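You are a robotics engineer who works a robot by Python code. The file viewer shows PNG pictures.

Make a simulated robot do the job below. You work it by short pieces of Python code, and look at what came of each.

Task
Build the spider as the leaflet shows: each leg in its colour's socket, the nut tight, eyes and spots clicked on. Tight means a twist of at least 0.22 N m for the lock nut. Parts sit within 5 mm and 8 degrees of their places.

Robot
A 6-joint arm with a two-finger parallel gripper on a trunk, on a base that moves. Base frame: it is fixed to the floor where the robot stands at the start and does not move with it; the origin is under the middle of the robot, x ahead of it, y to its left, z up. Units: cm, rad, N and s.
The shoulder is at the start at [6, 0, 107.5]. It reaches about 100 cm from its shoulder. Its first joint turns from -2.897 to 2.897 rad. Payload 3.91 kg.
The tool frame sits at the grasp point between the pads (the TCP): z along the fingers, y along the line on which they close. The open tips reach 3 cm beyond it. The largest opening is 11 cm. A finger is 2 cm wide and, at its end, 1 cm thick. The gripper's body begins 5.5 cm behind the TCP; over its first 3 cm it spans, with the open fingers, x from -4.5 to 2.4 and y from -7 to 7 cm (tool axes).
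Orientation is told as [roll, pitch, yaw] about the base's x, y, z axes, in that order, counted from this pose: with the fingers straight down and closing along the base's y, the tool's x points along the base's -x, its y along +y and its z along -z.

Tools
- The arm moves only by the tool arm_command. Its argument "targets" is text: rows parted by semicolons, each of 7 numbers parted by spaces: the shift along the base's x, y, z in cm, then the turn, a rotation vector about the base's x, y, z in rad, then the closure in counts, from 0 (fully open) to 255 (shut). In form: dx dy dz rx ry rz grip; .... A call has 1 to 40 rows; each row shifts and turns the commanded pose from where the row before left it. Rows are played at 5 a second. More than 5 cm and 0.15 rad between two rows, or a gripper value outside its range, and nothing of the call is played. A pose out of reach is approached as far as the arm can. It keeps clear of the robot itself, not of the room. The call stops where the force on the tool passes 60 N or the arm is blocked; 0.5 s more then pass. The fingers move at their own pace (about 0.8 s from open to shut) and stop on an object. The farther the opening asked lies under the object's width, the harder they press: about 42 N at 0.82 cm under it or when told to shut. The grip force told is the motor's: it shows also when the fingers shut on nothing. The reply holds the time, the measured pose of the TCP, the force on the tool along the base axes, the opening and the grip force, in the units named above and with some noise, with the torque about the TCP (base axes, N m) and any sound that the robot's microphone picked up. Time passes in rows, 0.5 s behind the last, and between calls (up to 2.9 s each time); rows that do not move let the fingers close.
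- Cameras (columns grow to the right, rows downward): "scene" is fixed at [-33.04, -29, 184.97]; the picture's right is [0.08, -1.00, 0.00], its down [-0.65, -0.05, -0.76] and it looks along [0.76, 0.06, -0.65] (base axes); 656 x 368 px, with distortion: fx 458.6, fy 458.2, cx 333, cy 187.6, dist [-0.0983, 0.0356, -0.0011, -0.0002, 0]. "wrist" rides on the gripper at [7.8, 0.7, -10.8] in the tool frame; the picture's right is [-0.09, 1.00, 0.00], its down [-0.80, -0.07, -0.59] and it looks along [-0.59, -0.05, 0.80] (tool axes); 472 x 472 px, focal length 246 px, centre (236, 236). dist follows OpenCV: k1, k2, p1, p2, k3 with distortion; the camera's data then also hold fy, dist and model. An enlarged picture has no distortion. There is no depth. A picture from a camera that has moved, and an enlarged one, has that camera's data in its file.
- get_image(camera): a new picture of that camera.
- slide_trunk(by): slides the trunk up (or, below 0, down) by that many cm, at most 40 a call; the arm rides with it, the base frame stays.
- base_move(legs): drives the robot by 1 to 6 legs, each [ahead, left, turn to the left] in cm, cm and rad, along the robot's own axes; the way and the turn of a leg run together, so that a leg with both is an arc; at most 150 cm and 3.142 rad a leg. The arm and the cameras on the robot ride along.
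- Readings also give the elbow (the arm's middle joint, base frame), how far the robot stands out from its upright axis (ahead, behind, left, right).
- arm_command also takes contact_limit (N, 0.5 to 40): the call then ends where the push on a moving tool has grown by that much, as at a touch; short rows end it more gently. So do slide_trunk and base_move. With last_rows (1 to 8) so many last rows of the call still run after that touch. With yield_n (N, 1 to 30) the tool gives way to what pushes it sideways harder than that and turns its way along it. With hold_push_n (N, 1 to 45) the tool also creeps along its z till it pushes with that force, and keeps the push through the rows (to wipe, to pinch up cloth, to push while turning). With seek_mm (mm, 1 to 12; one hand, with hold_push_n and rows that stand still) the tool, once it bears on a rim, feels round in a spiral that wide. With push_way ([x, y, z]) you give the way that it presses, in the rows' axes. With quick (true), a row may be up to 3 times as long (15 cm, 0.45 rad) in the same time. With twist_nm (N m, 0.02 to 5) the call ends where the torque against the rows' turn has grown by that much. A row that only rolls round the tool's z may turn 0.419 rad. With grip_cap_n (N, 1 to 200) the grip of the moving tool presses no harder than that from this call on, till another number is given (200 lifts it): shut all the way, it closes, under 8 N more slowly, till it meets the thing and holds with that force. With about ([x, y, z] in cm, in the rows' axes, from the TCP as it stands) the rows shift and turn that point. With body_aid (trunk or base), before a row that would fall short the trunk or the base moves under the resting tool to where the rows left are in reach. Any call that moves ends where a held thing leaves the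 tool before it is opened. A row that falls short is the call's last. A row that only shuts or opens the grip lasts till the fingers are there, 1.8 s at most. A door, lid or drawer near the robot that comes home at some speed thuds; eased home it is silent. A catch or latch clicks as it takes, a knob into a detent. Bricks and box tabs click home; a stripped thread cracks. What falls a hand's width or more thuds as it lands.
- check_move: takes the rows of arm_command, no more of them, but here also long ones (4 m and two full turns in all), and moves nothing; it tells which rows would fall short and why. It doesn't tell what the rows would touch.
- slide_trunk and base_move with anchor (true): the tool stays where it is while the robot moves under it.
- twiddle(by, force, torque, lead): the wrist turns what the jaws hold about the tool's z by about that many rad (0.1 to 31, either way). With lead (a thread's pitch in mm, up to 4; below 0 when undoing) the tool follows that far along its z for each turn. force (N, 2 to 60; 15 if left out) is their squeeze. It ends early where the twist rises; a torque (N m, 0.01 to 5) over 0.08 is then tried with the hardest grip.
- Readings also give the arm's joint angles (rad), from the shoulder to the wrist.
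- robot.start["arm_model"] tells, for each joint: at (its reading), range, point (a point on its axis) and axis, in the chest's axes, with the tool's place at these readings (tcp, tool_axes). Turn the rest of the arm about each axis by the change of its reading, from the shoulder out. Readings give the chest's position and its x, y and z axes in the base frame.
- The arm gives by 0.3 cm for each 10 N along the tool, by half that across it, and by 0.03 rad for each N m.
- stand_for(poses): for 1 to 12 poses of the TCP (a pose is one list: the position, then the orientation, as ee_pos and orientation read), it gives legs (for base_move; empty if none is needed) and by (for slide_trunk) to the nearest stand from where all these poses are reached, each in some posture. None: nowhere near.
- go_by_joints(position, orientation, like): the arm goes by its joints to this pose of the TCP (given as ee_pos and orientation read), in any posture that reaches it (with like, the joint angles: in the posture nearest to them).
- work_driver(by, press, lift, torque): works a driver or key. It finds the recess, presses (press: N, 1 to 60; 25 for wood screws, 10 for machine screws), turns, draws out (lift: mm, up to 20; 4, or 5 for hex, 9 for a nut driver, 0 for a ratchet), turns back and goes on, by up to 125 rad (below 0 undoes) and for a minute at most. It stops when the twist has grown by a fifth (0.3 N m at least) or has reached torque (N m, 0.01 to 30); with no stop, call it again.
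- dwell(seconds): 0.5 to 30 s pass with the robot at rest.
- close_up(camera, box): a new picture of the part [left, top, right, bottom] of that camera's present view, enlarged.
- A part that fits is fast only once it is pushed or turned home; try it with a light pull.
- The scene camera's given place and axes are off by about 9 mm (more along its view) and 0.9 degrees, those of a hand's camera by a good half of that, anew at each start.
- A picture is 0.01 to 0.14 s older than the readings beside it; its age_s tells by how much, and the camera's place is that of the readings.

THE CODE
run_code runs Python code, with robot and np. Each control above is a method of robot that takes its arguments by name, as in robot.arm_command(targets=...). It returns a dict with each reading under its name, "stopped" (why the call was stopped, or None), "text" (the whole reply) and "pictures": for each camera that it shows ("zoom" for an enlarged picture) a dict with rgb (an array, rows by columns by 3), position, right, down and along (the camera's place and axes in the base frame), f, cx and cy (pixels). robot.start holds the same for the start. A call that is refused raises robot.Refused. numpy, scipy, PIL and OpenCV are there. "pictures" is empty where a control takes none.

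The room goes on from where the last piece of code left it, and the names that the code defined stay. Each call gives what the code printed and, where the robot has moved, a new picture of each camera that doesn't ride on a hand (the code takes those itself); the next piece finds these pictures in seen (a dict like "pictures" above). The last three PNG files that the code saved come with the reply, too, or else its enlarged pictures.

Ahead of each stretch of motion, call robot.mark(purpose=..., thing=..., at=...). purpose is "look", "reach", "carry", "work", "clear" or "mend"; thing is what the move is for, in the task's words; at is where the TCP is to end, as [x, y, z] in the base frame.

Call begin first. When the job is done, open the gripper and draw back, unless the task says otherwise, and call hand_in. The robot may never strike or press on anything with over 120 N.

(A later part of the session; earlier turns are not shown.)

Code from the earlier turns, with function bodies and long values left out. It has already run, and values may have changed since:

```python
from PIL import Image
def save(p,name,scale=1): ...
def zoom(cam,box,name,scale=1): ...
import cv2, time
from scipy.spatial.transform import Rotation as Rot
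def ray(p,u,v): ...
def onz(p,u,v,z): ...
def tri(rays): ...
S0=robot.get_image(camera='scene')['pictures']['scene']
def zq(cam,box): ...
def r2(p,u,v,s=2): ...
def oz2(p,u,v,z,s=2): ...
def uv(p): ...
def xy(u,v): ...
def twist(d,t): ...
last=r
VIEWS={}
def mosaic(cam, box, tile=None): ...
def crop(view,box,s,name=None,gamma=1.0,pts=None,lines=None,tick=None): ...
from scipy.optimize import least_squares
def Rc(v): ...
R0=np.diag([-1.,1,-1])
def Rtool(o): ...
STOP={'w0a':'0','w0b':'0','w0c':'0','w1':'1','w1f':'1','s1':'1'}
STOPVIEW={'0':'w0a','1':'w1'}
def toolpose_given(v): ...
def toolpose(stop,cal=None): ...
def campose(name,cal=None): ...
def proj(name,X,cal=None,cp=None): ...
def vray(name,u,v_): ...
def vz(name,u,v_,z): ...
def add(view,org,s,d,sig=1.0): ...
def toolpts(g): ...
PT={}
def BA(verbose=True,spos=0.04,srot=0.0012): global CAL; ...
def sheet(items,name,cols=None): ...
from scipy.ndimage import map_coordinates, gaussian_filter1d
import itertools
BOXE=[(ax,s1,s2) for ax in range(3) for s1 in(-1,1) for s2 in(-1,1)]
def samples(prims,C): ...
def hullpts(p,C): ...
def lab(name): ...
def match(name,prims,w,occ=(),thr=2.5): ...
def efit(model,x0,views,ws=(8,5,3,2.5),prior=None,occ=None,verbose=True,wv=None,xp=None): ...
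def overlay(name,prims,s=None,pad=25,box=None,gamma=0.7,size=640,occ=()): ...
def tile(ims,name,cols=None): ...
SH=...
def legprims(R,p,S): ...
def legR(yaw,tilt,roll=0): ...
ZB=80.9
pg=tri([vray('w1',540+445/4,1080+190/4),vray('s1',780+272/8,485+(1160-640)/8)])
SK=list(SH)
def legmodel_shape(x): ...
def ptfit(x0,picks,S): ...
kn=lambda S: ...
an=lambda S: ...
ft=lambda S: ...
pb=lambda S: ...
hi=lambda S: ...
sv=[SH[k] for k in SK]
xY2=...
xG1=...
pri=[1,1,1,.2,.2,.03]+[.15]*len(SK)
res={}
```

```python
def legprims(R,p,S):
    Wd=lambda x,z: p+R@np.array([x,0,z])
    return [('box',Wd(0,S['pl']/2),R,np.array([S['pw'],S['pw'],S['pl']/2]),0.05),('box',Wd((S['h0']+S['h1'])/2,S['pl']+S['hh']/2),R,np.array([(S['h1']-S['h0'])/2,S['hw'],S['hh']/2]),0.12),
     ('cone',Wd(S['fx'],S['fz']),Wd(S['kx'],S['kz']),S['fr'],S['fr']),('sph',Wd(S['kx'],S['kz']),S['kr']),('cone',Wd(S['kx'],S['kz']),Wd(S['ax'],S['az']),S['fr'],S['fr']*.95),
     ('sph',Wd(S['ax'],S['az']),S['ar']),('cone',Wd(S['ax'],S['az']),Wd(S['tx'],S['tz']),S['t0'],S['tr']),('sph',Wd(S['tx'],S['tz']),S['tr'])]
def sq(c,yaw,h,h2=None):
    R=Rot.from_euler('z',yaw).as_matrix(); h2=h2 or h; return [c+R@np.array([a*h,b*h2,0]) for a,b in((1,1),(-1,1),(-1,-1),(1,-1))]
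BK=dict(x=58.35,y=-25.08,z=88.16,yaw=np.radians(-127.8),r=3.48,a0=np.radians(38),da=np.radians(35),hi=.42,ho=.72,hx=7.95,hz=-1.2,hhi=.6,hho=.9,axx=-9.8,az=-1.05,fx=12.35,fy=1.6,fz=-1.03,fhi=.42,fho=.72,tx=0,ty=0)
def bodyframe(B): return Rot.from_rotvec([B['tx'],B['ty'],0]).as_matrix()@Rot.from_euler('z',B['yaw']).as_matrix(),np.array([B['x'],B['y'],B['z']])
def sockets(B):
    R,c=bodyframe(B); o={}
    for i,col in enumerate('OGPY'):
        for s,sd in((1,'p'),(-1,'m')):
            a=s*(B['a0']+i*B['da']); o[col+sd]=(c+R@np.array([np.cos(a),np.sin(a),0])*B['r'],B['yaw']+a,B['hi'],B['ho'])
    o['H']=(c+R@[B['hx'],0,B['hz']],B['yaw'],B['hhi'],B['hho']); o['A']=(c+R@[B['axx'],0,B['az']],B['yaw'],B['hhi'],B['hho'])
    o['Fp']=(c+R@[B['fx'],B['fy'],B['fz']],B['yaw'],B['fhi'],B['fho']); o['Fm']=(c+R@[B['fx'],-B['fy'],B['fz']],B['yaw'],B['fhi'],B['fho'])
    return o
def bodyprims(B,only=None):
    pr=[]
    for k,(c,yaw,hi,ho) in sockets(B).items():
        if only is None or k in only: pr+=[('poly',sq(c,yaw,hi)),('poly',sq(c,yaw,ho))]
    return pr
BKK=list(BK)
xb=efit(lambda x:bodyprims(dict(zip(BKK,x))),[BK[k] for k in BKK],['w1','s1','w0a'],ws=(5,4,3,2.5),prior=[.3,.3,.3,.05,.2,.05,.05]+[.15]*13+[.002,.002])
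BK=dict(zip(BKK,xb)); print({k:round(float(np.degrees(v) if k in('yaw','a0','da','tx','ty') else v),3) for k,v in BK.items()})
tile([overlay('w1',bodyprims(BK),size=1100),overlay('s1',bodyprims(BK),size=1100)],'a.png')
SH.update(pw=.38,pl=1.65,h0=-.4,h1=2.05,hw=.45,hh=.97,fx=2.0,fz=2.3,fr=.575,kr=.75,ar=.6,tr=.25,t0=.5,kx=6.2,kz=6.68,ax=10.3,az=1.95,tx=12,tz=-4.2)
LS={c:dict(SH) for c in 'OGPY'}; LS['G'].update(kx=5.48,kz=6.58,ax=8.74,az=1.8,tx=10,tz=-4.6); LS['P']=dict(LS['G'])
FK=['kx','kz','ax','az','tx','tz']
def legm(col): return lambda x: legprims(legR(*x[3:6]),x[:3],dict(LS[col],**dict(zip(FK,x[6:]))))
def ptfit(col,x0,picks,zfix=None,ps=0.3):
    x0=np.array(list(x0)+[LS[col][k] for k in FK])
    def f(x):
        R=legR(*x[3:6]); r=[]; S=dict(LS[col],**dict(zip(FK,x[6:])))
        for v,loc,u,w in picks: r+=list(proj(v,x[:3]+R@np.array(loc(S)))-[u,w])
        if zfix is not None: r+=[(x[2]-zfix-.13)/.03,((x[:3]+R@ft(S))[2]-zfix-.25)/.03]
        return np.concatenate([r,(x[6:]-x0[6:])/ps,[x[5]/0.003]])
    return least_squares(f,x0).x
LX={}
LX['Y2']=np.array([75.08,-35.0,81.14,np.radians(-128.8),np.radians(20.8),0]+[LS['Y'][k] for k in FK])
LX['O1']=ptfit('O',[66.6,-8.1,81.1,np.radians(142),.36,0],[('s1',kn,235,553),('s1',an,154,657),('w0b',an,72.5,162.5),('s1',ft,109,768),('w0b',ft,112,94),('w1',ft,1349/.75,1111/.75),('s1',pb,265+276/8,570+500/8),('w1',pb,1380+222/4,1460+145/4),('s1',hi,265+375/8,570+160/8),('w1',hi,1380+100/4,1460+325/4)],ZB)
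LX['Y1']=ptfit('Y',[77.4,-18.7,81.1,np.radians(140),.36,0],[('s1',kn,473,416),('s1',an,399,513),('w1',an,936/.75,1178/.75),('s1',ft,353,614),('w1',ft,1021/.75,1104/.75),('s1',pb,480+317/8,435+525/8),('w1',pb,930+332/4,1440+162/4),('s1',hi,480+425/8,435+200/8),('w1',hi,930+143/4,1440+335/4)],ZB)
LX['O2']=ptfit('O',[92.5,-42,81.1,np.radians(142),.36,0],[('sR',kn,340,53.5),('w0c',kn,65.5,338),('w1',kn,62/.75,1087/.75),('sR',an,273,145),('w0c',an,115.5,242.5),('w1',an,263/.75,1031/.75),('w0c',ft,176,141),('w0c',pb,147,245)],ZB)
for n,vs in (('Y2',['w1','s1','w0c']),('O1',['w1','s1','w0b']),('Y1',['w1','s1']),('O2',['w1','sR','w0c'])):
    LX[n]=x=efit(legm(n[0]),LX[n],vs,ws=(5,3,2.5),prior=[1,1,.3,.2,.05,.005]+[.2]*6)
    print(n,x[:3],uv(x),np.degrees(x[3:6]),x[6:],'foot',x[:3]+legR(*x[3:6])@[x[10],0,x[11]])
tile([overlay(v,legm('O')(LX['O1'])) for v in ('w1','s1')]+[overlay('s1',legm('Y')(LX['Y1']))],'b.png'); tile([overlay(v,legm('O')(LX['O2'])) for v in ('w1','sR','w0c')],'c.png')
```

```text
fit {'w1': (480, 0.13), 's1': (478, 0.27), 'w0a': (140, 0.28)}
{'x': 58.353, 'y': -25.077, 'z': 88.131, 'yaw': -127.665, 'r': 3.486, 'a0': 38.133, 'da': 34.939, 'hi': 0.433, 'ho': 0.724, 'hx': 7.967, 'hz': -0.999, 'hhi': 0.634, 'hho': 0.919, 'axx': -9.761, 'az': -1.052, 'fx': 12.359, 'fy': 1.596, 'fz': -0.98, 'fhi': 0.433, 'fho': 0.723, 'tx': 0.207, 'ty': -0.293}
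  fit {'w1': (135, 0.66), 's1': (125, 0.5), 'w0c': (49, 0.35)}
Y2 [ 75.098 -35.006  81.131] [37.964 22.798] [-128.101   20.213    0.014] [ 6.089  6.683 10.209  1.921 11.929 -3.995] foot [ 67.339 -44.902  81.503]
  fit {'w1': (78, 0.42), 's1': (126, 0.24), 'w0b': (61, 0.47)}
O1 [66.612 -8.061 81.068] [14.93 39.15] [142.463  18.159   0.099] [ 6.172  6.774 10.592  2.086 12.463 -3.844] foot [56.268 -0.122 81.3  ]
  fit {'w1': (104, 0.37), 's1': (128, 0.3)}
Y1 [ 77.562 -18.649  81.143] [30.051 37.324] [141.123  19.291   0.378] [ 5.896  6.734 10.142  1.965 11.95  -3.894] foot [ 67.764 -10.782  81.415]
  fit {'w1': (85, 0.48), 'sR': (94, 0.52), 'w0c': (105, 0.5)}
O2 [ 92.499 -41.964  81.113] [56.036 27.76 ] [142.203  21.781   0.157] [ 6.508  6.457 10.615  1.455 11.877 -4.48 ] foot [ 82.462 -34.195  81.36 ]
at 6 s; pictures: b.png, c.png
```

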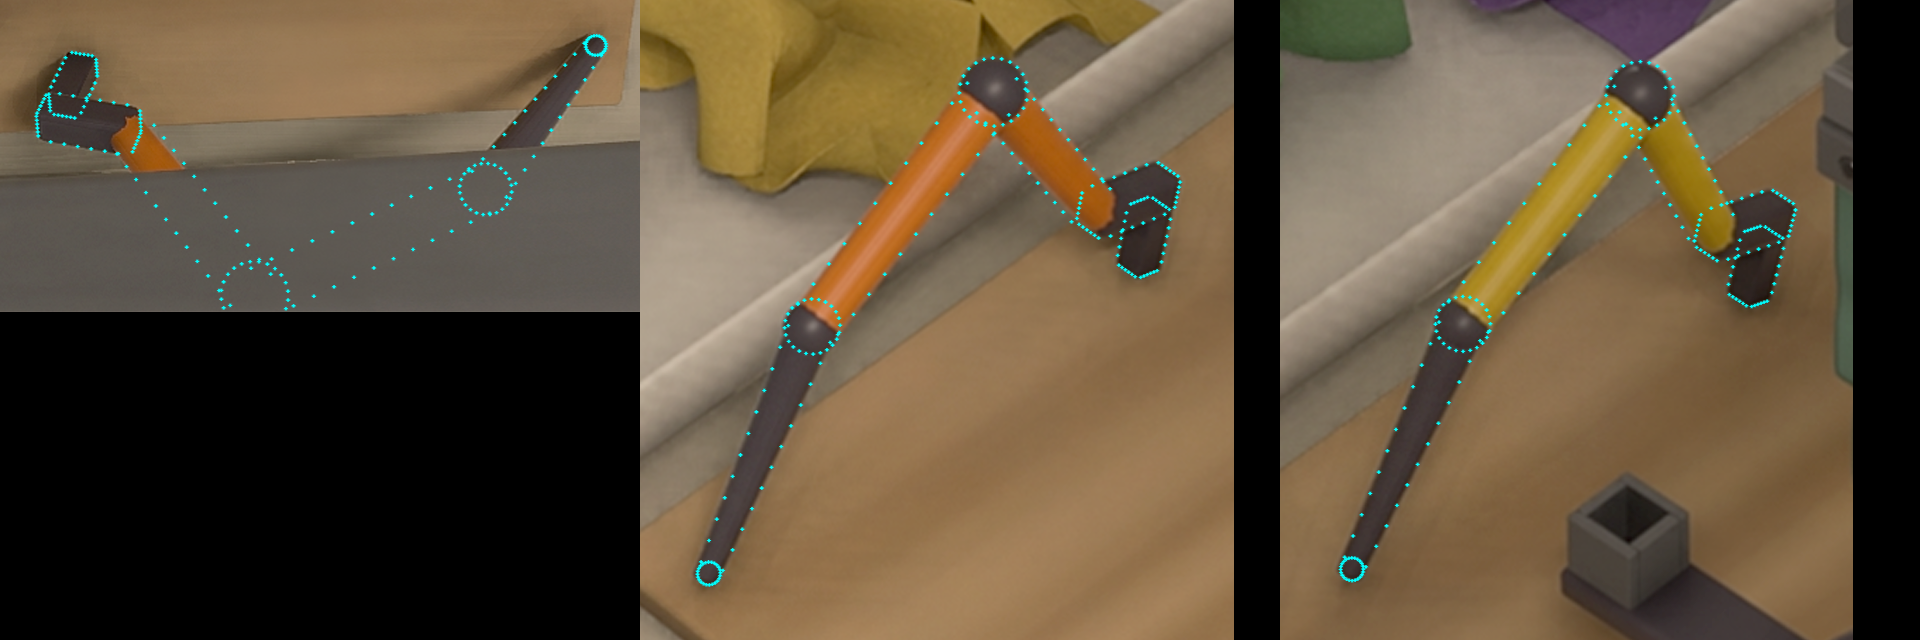

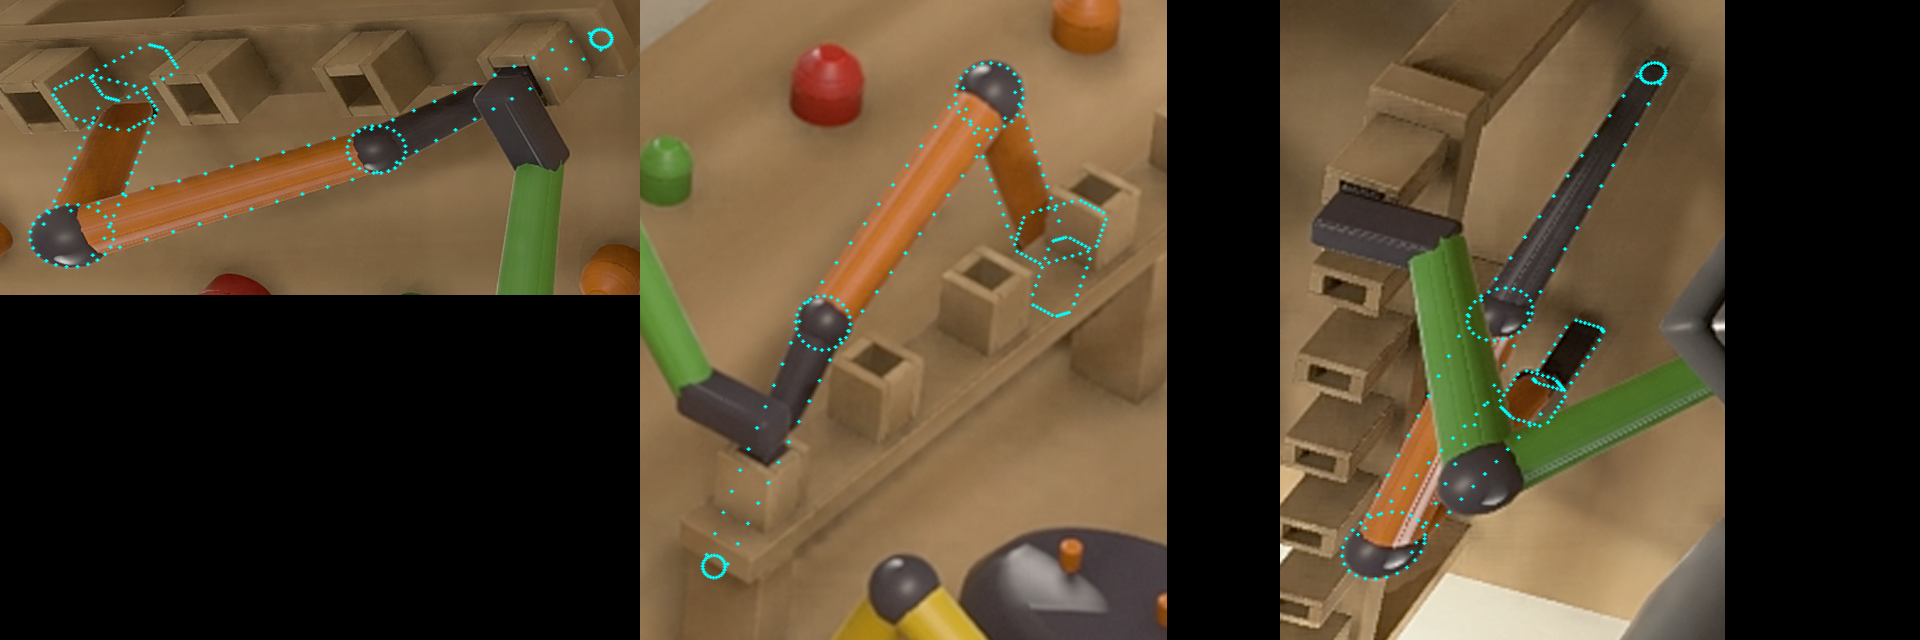

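```python
def stateR(s): return legR(s[3],s[4],s[5])@R0
YAWREF=[0.937]
def R2state(R,p,ref=None):
    y,t,r=Rot.from_matrix(R@R0).as_euler('ZYX'); ref=YAWREF[0] if ref is None else ref
    y=ref+(y-ref+np.pi)%(2*np.pi)-np.pi
    return np.array([p[0],p[1],p[2],y,-t,r])
def cur():
    v=robot.get_image(camera='wrist')['pictures']['wrist']; R,p=toolpose_given(v); s=R2state(R,p); YAWREF[0]=s[3]; return s
def cnt(gap): return int(round(np.clip(255*(1-gap/11),0,255)))
GRIP=[0]
def plan(s0,wps,gap=None,v=4.5,wv=0.14,blend=2.5,acc=0.4,gspan=(0.1,0.8),vend=None):
    # rows along a rounded path through states (x,y,z,yaw,tilt,roll)
    Pn=np.array([s0]+[np.array(w,float) for w in wps]); k=v/wv
    def dist(a,b): return max(np.linalg.norm(a[:3]-b[:3]),k*Rot.from_matrix(stateR(b)@stateR(a).T).magnitude() if abs(a[3]-b[3])<2.5 else k*np.linalg.norm(a[3:]-b[3:]))
    pts=[Pn[0]]
    for i in range(1,len(Pn)-1):
        b=blend[i-1] if hasattr(blend,'__len__') else blend
        d0=np.linalg.norm(Pn[i,:3]-Pn[i-1,:3])+1e-6; d1=np.linalg.norm(Pn[i+1,:3]-Pn[i,:3])+1e-6
        A=Pn[i]+(Pn[i-1]-Pn[i])*min(b/d0,.5); B=Pn[i]+(Pn[i+1]-Pn[i])*min(b/d1,.5)
        pts+=[pts[-1]+(A-pts[-1])*t for t in np.linspace(0,1,21)[1:]]
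        pts+=[(1-t)**2*A+2*t*(1-t)*Pn[i]+t*t*B for t in np.linspace(0,1,11)[1:]]
    pts+=[pts[-1]+(Pn[-1]-pts[-1])*t for t in np.linspace(0,1,21)[1:]]; pts=np.array(pts)
    L=np.concatenate([[0],np.cumsum([dist(a,b)+1e-9 for a,b in zip(pts[:-1],pts[1:])])]); T=L[-1]
    for n in range(1,200):
        i=np.arange(n); pr=np.minimum(1,np.minimum(acc*(i+1),(acc if vend is None else vend)*(n-i)))*v
        if pr.sum()>=T: break
    ss=np.cumsum(pr*T/pr.sum()); S=np.array([[np.interp(x,L,pts[:,j]) for j in range(6)] for x in ss])
    g0=GRIP[0]; g1=g0 if gap is None else cnt(gap); rows=[]; prev=Pn[0]
    for i,s in enumerate(S):
        g=g1 if (i+1)/n>gspan[0] else g0
        rows.append(list(s[:3]-prev[:3])+list(Rot.from_matrix(stateR(s)@stateR(prev).T).as_rotvec())+[g]); prev=s
    return rows
def txt(rows): return '; '.join(' '.join('%.4f'%x for x in r[:6])+' %d'%r[6] for r in rows)
LOG=[]
def play(rows,show=True,**kw):
    global last
    for i in range(0,len(rows),40):
        r=robot.arm_command(targets=txt(rows[i:i+40]),**kw); last=r; GRIP[0]=int(rows[min(i+39,len(rows)-1)][6])
        if r['stopped']: break
    extra=[l for l in r['text'].split('\n') if not l.startswith(('clock','ee_pos','orientation','wrist_','finger_gap','grasp_force','joint angles','elbow','trunk travel','robot x','stands out','chest '))]
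    if show: print('t',r['clock'],'stop',r['stopped'],'ee',r['ee_pos'],r['orientation'],'F',r['wrist_force'],'T',r['wrist_torque'],'gap',r['finger_gap'],r['grasp_force'],'q',r['joint angles'],extra)
    return r
def go(wps,gap=None,check=True,kw={},**pk):
    s0=cur(); rows=plan(s0,wps,gap,**pk)
    if check:
        c=robot.check_move(targets=txt(rows[:40]))['text']
        if 'short' in c and 'no row' not in c.lower() and 'none' not in c.lower(): print('CHECK:',c); raise RuntimeError('check')
    r=play(rows,**kw); YAWREF[0]=wps[-1][3]; s=cur(); e=s-np.array(wps[-1]); LOG.append((s,r['ee_pos'],r['orientation'],r['joint angles']))
    print('rows',len(rows),'at',s[:3],np.degrees(s[3:]),'err',e[:3],np.degrees(e[3:])); return r
def mark(purpose,thing,s): robot.mark(purpose=purpose,thing=thing,at=[float(round(a,1)) for a in s[:3]])
print('tray rim',[(z,uv(vz('sL',280,228,z)),uv(vz('w0b',172,115,z))) for z in (82,83,84)])
print('shelf',tri([ray(S0,190,191),vray('w0b',378,281)]), uv(tri([ray(S0,190,191),vray('w0b',378,281)])[0]))
def hipgrasp(x,back=0,rel=0,gx=0.7,gz=1.85):
    Rl=legR(*x[3:6]); tip=x[:3]+Rl@[gx,0,gz]; Rg=legR(x[3],x[4]+rel,0); p=tip+Rg@[0,0,3+back]
    return np.array([*p,x[3],x[4]+rel,0])
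s0=cur(); print(s0)
pre=hipgrasp(LX['O1'],7); print(pre,hipgrasp(LX['O1']))
rows=plan(s0,[pre+[0,0,6,0,0,0],pre],2.4); print(len(rows)); print(robot.check_move(targets=txt(rows+plan(pre,[hipgrasp(LX['O1'])])))['text'])
```

```text
tray rim [(82, array([14.914, 38.491]), array([ 0.678, 43.722])), (83, array([14.269, 37.753]), array([ 0.126, 43.705])), (84, array([13.624, 37.014]), array([-0.425, 43.689]))]
shelf (array([ 58.038,  18.096, 102.255]), [0.13462225523592652, 0.13462225523593796]) [-7.702 54.821]
[ 49.362 -28.179 110.97    0.936  -0.     -0.001]
[69.015 -9.904 92.546  2.486  0.317  0.   ] [67.285 -8.575 85.894  2.486  0.317  0.   ]
14
every row is in reach
at 6 s; pictures: scene
```

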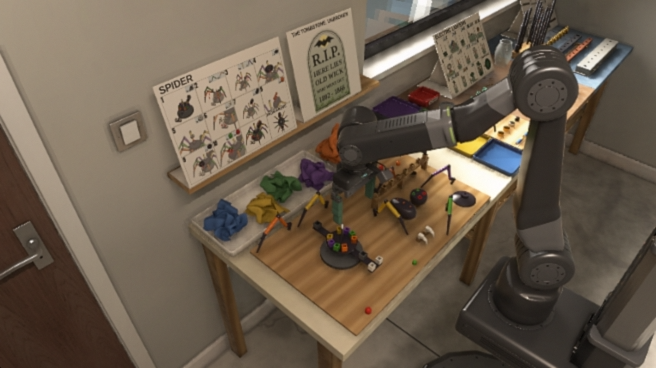

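```python
def go(wps,gap=None,check=True,kw={},**pk):
    s0=cur(); rows=plan(s0,wps,gap,**pk)
    if check:
        c=robot.check_move(targets=txt(rows[:40]))['text']
        if 'every row is in reach' not in c: print('CHECK:',c); raise RuntimeError('check')
    r=play(rows,**kw); YAWREF[0]=wps[-1][3]; s=cur(); e=s-np.array(wps[-1]); LOG.append((s,r['ee_pos'],r['orientation'],r['joint angles']))
    print('rows',len(rows),'at',s[:3],np.degrees(s[3:]),'err',e[:3],np.degrees(e[3:])); return r
NS=[1]
def boxof(cam,pts,pad=6):
    # box in the camera's plain picture that holds these world points
    pic=robot.get_image(camera=cam)['pictures'][cam]
    VIEWS['_t']=dict(pic,cam=cam); STOP['_t']='_'; STOPVIEW['_']='_t'; q=proj('_t',np.array(pts))
    if cam=='scene':
        n=(q-[pic['cx'],pic['cy']])/pic['f']; r2_=(n**2).sum(1)[:,None]; q=n*(1+pic['dist'][0]*r2_+pic['dist'][1]*r2_**2)*pic['f']+[pic['cx'],pic['cy']]
    Hh,W=pic['rgb'].shape[:2]; tw,t2=(79,79) if cam=='wrist' else (109,61)
    lo=np.clip(q.min(0)-pad,0,[W,Hh]); hi=np.clip(q.max(0)+pad,0,[W,Hh]); ex=np.maximum(np.array([tw,t2])-(hi-lo),0); lo=lo-ex/2; hi=hi+ex/2
    sh=np.maximum(-lo,0)-np.maximum(hi-[W,Hh],0); lo+=sh; hi+=sh
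    return [int(np.floor(lo[0])),int(np.floor(lo[1])),min(int(np.ceil(hi[0])),W),min(int(np.ceil(hi[1])),Hh)]
def snap(wbox=None,spts=None,wpts=None):
    NS[0]+=1; k=str(NS[0]); out=[]
    if wpts is not None: wbox=boxof('wrist',wpts)
    VIEWS['w'+k]=mosaic('wrist',wbox or [0,0,472,280]); STOP['w'+k]=k; STOPVIEW[k]='w'+k; out.append('w'+k)
    if spts is not None:
        VIEWS['s'+k]=mosaic('scene',boxof('scene',spts)); STOP['s'+k]=k; out.append('s'+k)
    for n in list(VIEWS)[:-12]: VIEWS[n].pop('lab',None)
    print('snap',out); return out
def legpts(col,x): return np.concatenate([hullpts(p,np.array([0,0,200.])) for p in legm(col)(x)])
mark('reach','orange leg',hipgrasp(LX['O1']))
go([pre+[0,0,6,0,0,0],pre],2.4)
vs=snap(spts=list(legpts('O',LX['O1']))+[pre[:3]+[0,0,9]])
save(VIEWS[vs[0]],'a.png',0.55); tile([overlay(v,legm('O')(LX['O1']),size=800) for v in vs],'b.png')
```

```text
t 9.6 stop None ee [69.0, -9.88, 92.49] [0.004, -0.317, 2.484] F [-0.8, -0.3, -1.4] T [0.03, 0.02, 0.01] gap 2.47 0.1 q [-0.175, 1.107, 0.0, 0.813, 0.335, 1.182, -1.496] ["joints allow a turn about the tool's z of: [4.363, -1.396]"]
rows 14 at [68.995 -9.83  92.562] [142.462  18.075   0.237] err [-0.021  0.074  0.017] [-0.002 -0.084  0.237]
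snap ['w2', 's2']
at 10 s; pictures: scene, a.png, b.png
```

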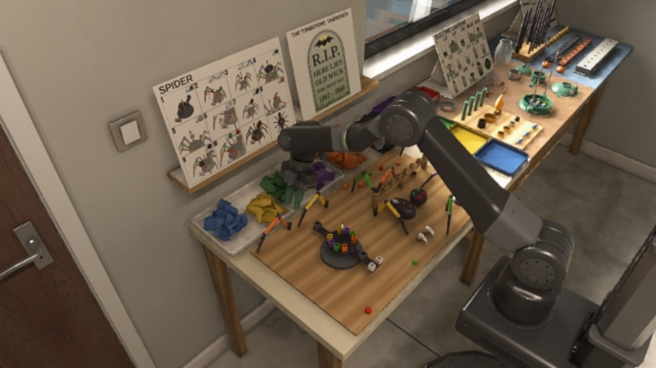

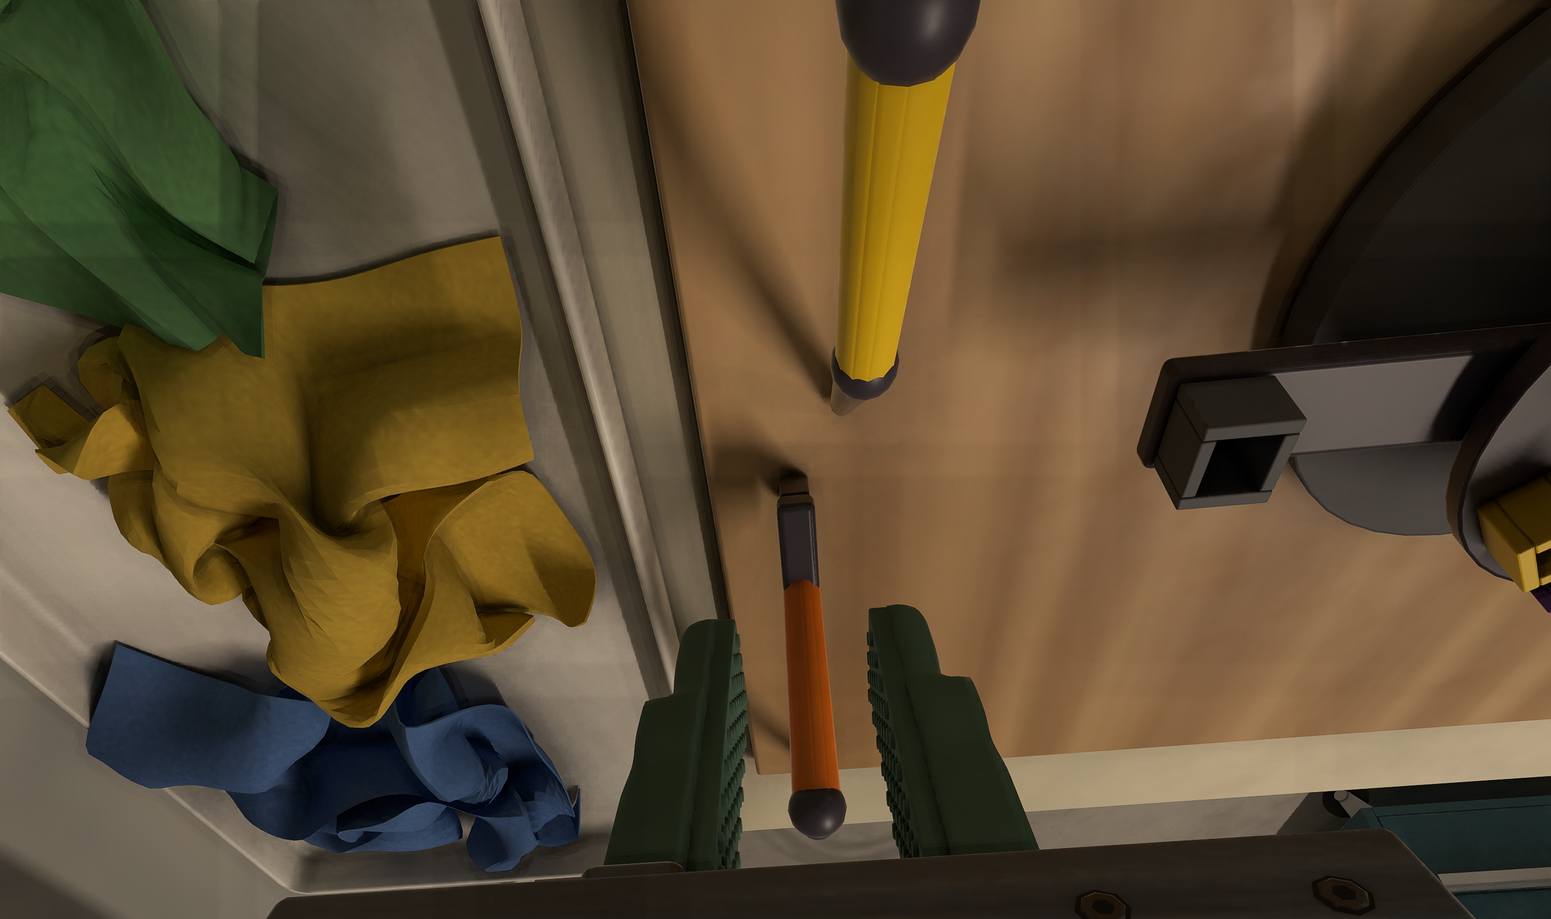

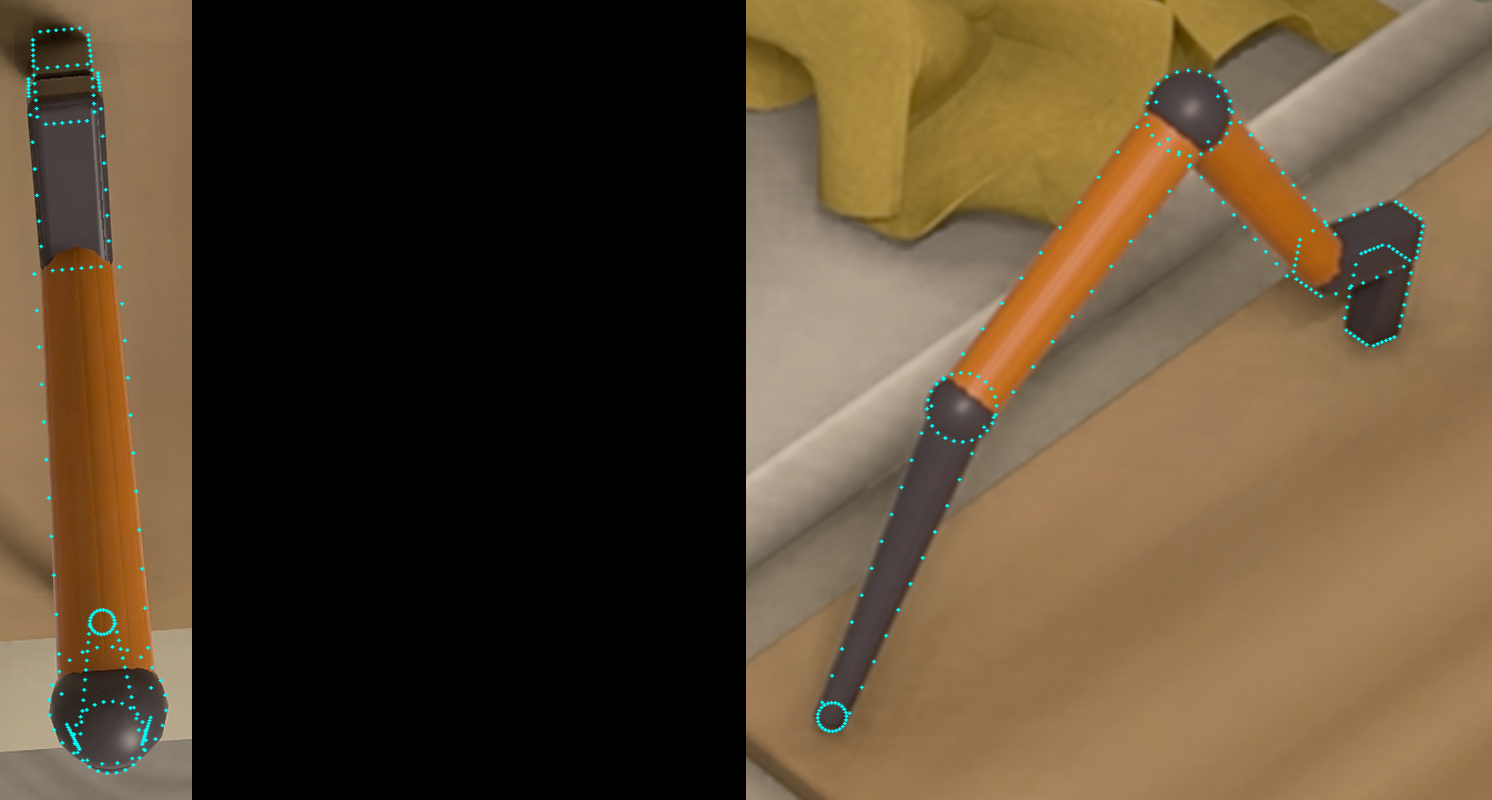

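```python
def legprims(R,p,S):
    Wd=lambda x,z: p+R@np.array([x,0,z])
    return [('box',Wd(0,S['pl']/2),R,np.array([S['pw'],S['pw'],S['pl']/2]),0.05),('box',Wd((S['h0']+S['h1'])/2,S['pl']+S['hh']/2),R,np.array([(S['h1']-S['h0'])/2,S['hw'],S['hh']/2]),0.12),
     ('cone',Wd(S['fx'],S['fz']),Wd(S['kx'],S['kz']),S['f0'],S['fr']),('sph',Wd(S['kx'],S['kz']),S['kr']),('cone',Wd(S['kx'],S['kz']),Wd(S['ax'],S['az']),S['fr'],S['f2']),
     ('sph',Wd(S['ax'],S['az']),S['ar']),('cone',Wd(S['ax'],S['az']),Wd(S['tx'],S['tz']),S['t0'],S['tr']),('sph',Wd(S['tx'],S['tz']),S['tr'])]
for c in LS: LS[c].update(f0=.47,fr=.6,f2=.5)
SK=list(LS['O'])
x0=np.array(list(LX['O1'][:6])+[dict(LS['O'],**dict(zip(FK,LX['O1'][6:])))[k] for k in SK])
x=efit(legmodel_shape,x0,['w2','s2','w1','w0b'],ws=(6,4,3,2.5),prior=[1,1,1,.2,.2,.03]+[.15]*len(SK))
print(x[:3],np.degrees(x[3:6]),{k:round(float(a),2) for k,a in zip(SK,x[6:])}); xO1full=x
print('foot',x[:3]+legR(*x[3:6])@[x[6+SK.index('tx')],0,x[6+SK.index('tz')]])
tile([overlay('w2',legmodel_shape(x),box=[1380,830,1520,1120],size=900),overlay('s2',legmodel_shape(x)[:2],size=800)],'a.png')
tile([overlay('w2',bodyprims(BK,['A']),size=700,pad=60),overlay('w2',legm('Y')(LX['Y1']),size=900)],'b.png')
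```

```text
fit {'w2': (75, 0.44), 's2': (123, 0.19), 'w1': (75, 0.19), 'w0b': (60, 0.51)}
[66.625 -8.062 81.031] [142.488  18.343  -0.074] {'pw': 0.38, 'pl': 1.74, 'h0': -0.35, 'h1': 2.07, 'hw': 0.48, 'hh': 0.9, 'fx': 1.95, 'fz': 2.34, 'fr': 0.63, 'kx': 6.26, 'kz': 6.81, 'kr': 0.75, 'ax': 10.59, 'az': 2.1, 'ar': 0.6, 'tx': 12.46, 'tz': -3.82, 'tr': 0.28, 't0': 0.52, 'f0': 0.47, 'f2': 0.53}
foot [56.294 -0.125 81.327]
at 10 s; pictures: a.png, b.png
```

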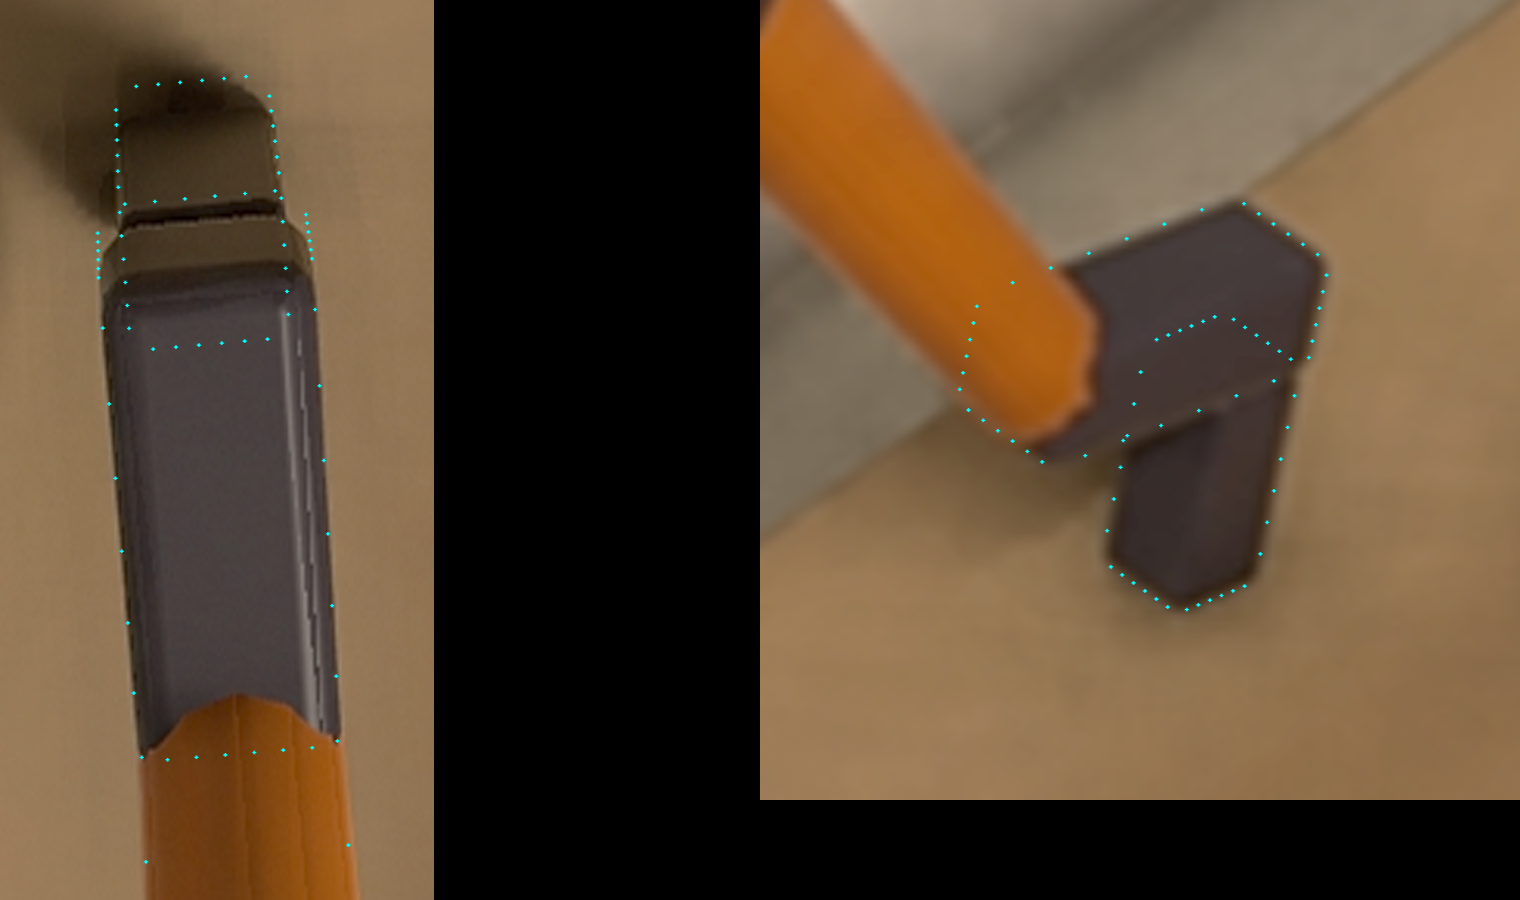

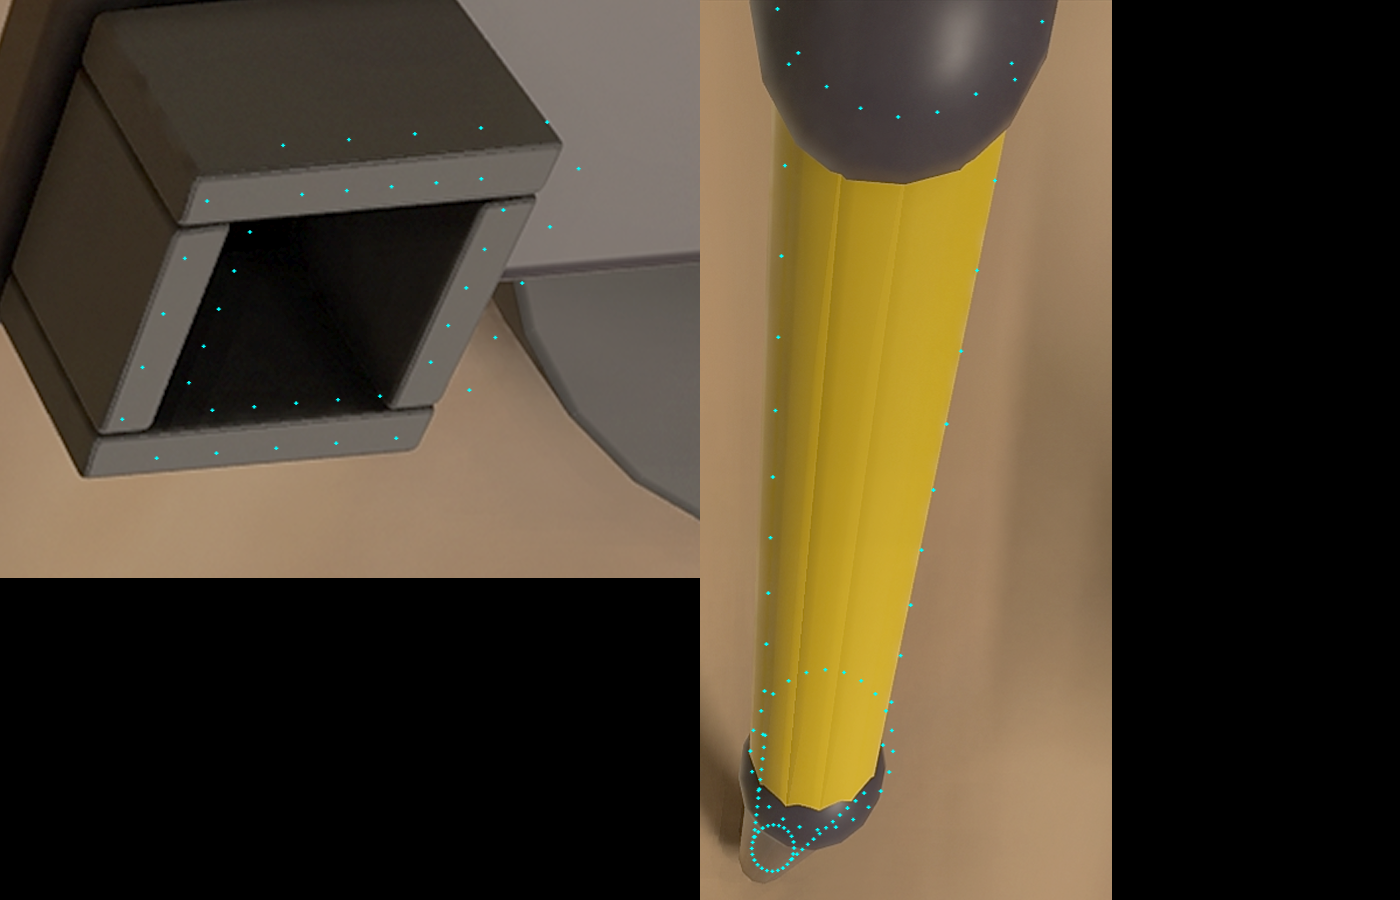

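```python
S_=dict(zip(SK,xO1full[6:]))
for c in LS: LS[c].update(pw=.38,pl=1.72,h0=-.37,h1=2.07,hw=.48,hh=.92,fx=1.95,fz=2.33,fr=.63,f0=.47,f2=.53,t0=.52,tr=.28)
LS['O'].update({k:S_[k] for k in FK}); LX['O1']=np.array(list(xO1full[:6])+[S_[k] for k in FK])
def still(g,n=1): return [[0,0,0,0,0,0,g]]*n
def descend_grip(tg,mid=None,v=2.5,pre_gap=None,kw={},via=[]):
    s0=cur(); rows=plan(s0,list(via)+[tg],v=v,wv=0.1,acc=0.4,vend=0.2,blend=1.5)
    rows+=still(rows[-1][6] if pre_gap is None else cnt(pre_gap))+still(255,2)
    r=play(rows,**kw); s=cur(); print('at',s[:3],np.degrees(s[3:]),'err',(s-tg)[:3],np.degrees((s-tg)[3:])); return r
tg=hipgrasp(LX['O1'],gx=0.65,gz=1.9)
descend_grip(tg,pre_gap=1.5)
vs=snap(wbox=[180,120,330,280],spts=list(legpts('O',LX['O1']))+[tg[:3]+[0,0,3]])
tile([overlay(v,legm('O')(LX['O1']),size=900,pad=80) for v in vs],'a.png')
```

```text
t 12.4 stop None ee [67.55, -8.77, 85.89] [0.001, -0.32, 2.484] F [0.9, -0.2, -0.4] T [0.03, 0.0, -0.05] gap 0.86 41.9 q [-0.201, 1.204, 0.0, 0.813, 0.356, 1.079, -1.51] ['mean force: [0.4, 0.21, -0.13]', "joints allow a turn about the tool's z of: [4.538, -1.396]"]
at [67.408 -8.753 85.909] [142.355  18.422   0.084] err [ 0.051 -0.125  0.023] [-0.133  0.079  0.084]
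snap ['w3', 's3']
at 12 s; pictures: scene, a.png
```

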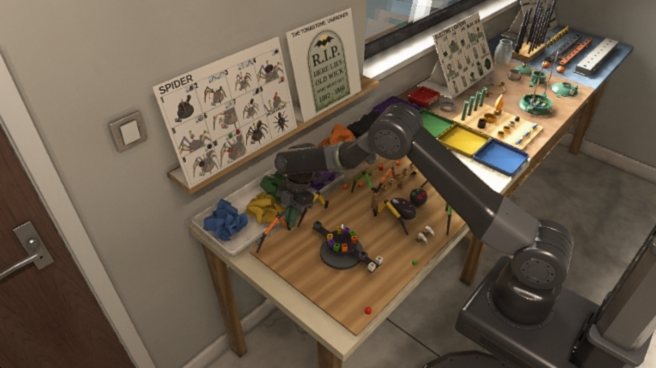

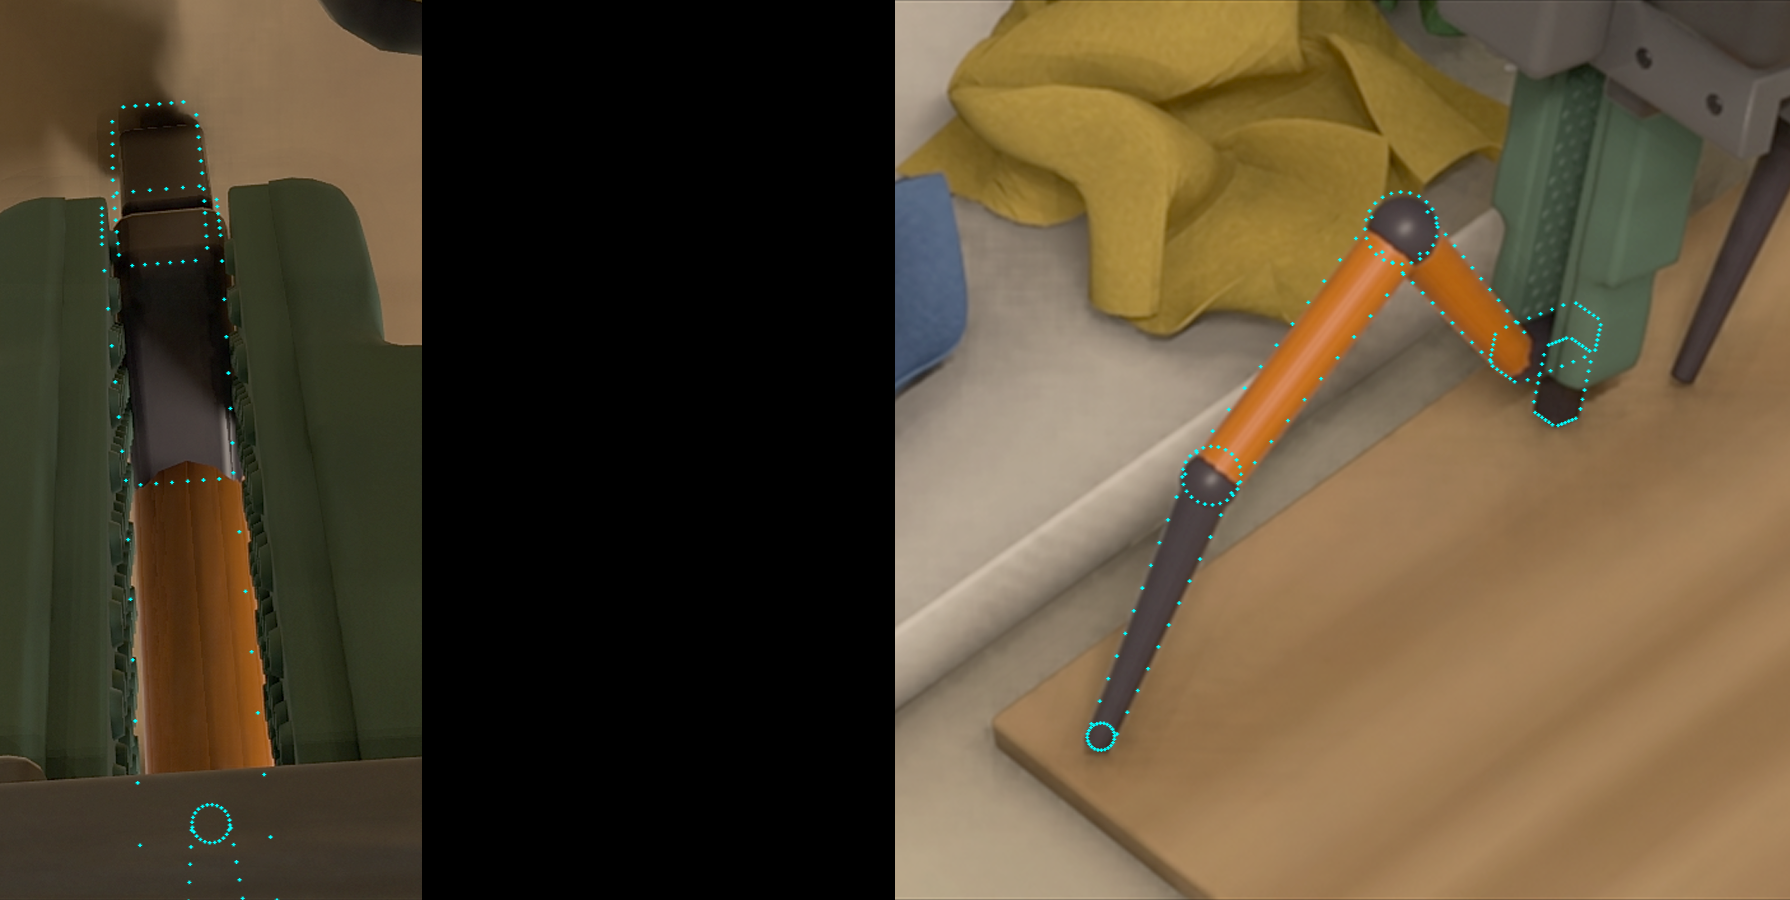

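```python
def inhand(x,s,flat=True):
    Rt=stateR(s); Rh=Rt.T@legR(*x[3:6]); ph=Rt.T@(x[:3]-s[:3])
    if flat:
        ph[1]=0; flip=Rh[0,0]>0; B=R0 if not flip else R0@np.diag([-1.,-1,1]); e=Rot.from_matrix(B.T@Rh).as_euler('ZYX'); Rh=B@Rot.from_euler('y',e[1]).as_matrix()
    return Rh,ph
def toolfor(Hd,p,yaw,ref=None,tilt=0):
    Rt=legR(yaw,tilt,0)@Hd[0].T; return R2state(Rt,np.array(p)-Rt@Hd[1],yaw if ref is None else ref)
def wrap(a,ref): return ref+(a-ref+np.pi)%(2*np.pi)-np.pi
HD=inhand(LX['O1'],cur()); print(HD)
c,yw,_,_=sockets(BK)['Om']; yw=wrap(yw,2.5); tgt=toolfor(HD,c+[0,0,1.0],yw); print(tgt,np.degrees(tgt[3:]))
s0=cur(); up=s0+[0.6,-0.5,8,0,-.05,0]; ov=tgt+[0,0,4,0,0,0]
mark('carry','orange leg',toolfor(HD,c-[0,0,1.6],yw))
go([up,ov,tgt],blend=[3,2],vend=0.25)
def heldx(Hd,col,s=None):
    s=cur() if s is None else s; Rt=stateR(s); e=Rot.from_matrix(Rt@Hd[0]).as_euler('ZYX'); return np.array([*(s[:3]+Rt@Hd[1]),e[0],-e[1],e[2]]+[LS[col][k] for k in FK])
xh=heldx(HD,'O'); BP=[v[0] for v in sockets(BK).values()]
vs=snap(wbox=[60,0,440,280],spts=list(legpts('O',xh))+BP+[tgt[:3]+[0,0,9]])
tile([overlay(vs[0],legm('O')(xh)+bodyprims(BK),size=1400,pad=30)],'a.png');tile([overlay(vs[1],legm('O')(xh)+bodyprims(BK),size=1400,pad=130)],'b.png')
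```

```text
(array([[-1.   ,  0.   , -0.001],
       [ 0.   ,  1.   ,  0.   ],
       [ 0.001,  0.   , -1.   ]]), array([0.554, 0.   , 4.958]))
[ 54.444 -26.067  94.068   3.389   0.001   0.   ] [194.203   0.079   0.   ]
t 15.3 stop None ee [54.43, -26.12, 94.1] [-0.004, -0.003, -2.891] F [0.2, -0.2, -0.3] T [0.01, -0.04, 0.0] gap 0.86 41.9 q [-0.433, 0.728, 0.0, 1.595, 0.005, 0.819, -2.025] ["joints allow a turn about the tool's z of: [4.887, -0.873]"]
rows 12 at [ 54.331 -26.223  93.948] [194.222   0.274  -0.025] err [-0.112 -0.156 -0.121] [ 0.02   0.195 -0.025]
snap ['w4', 's4']
at 15 s; pictures: scene, a.png, b.png
```

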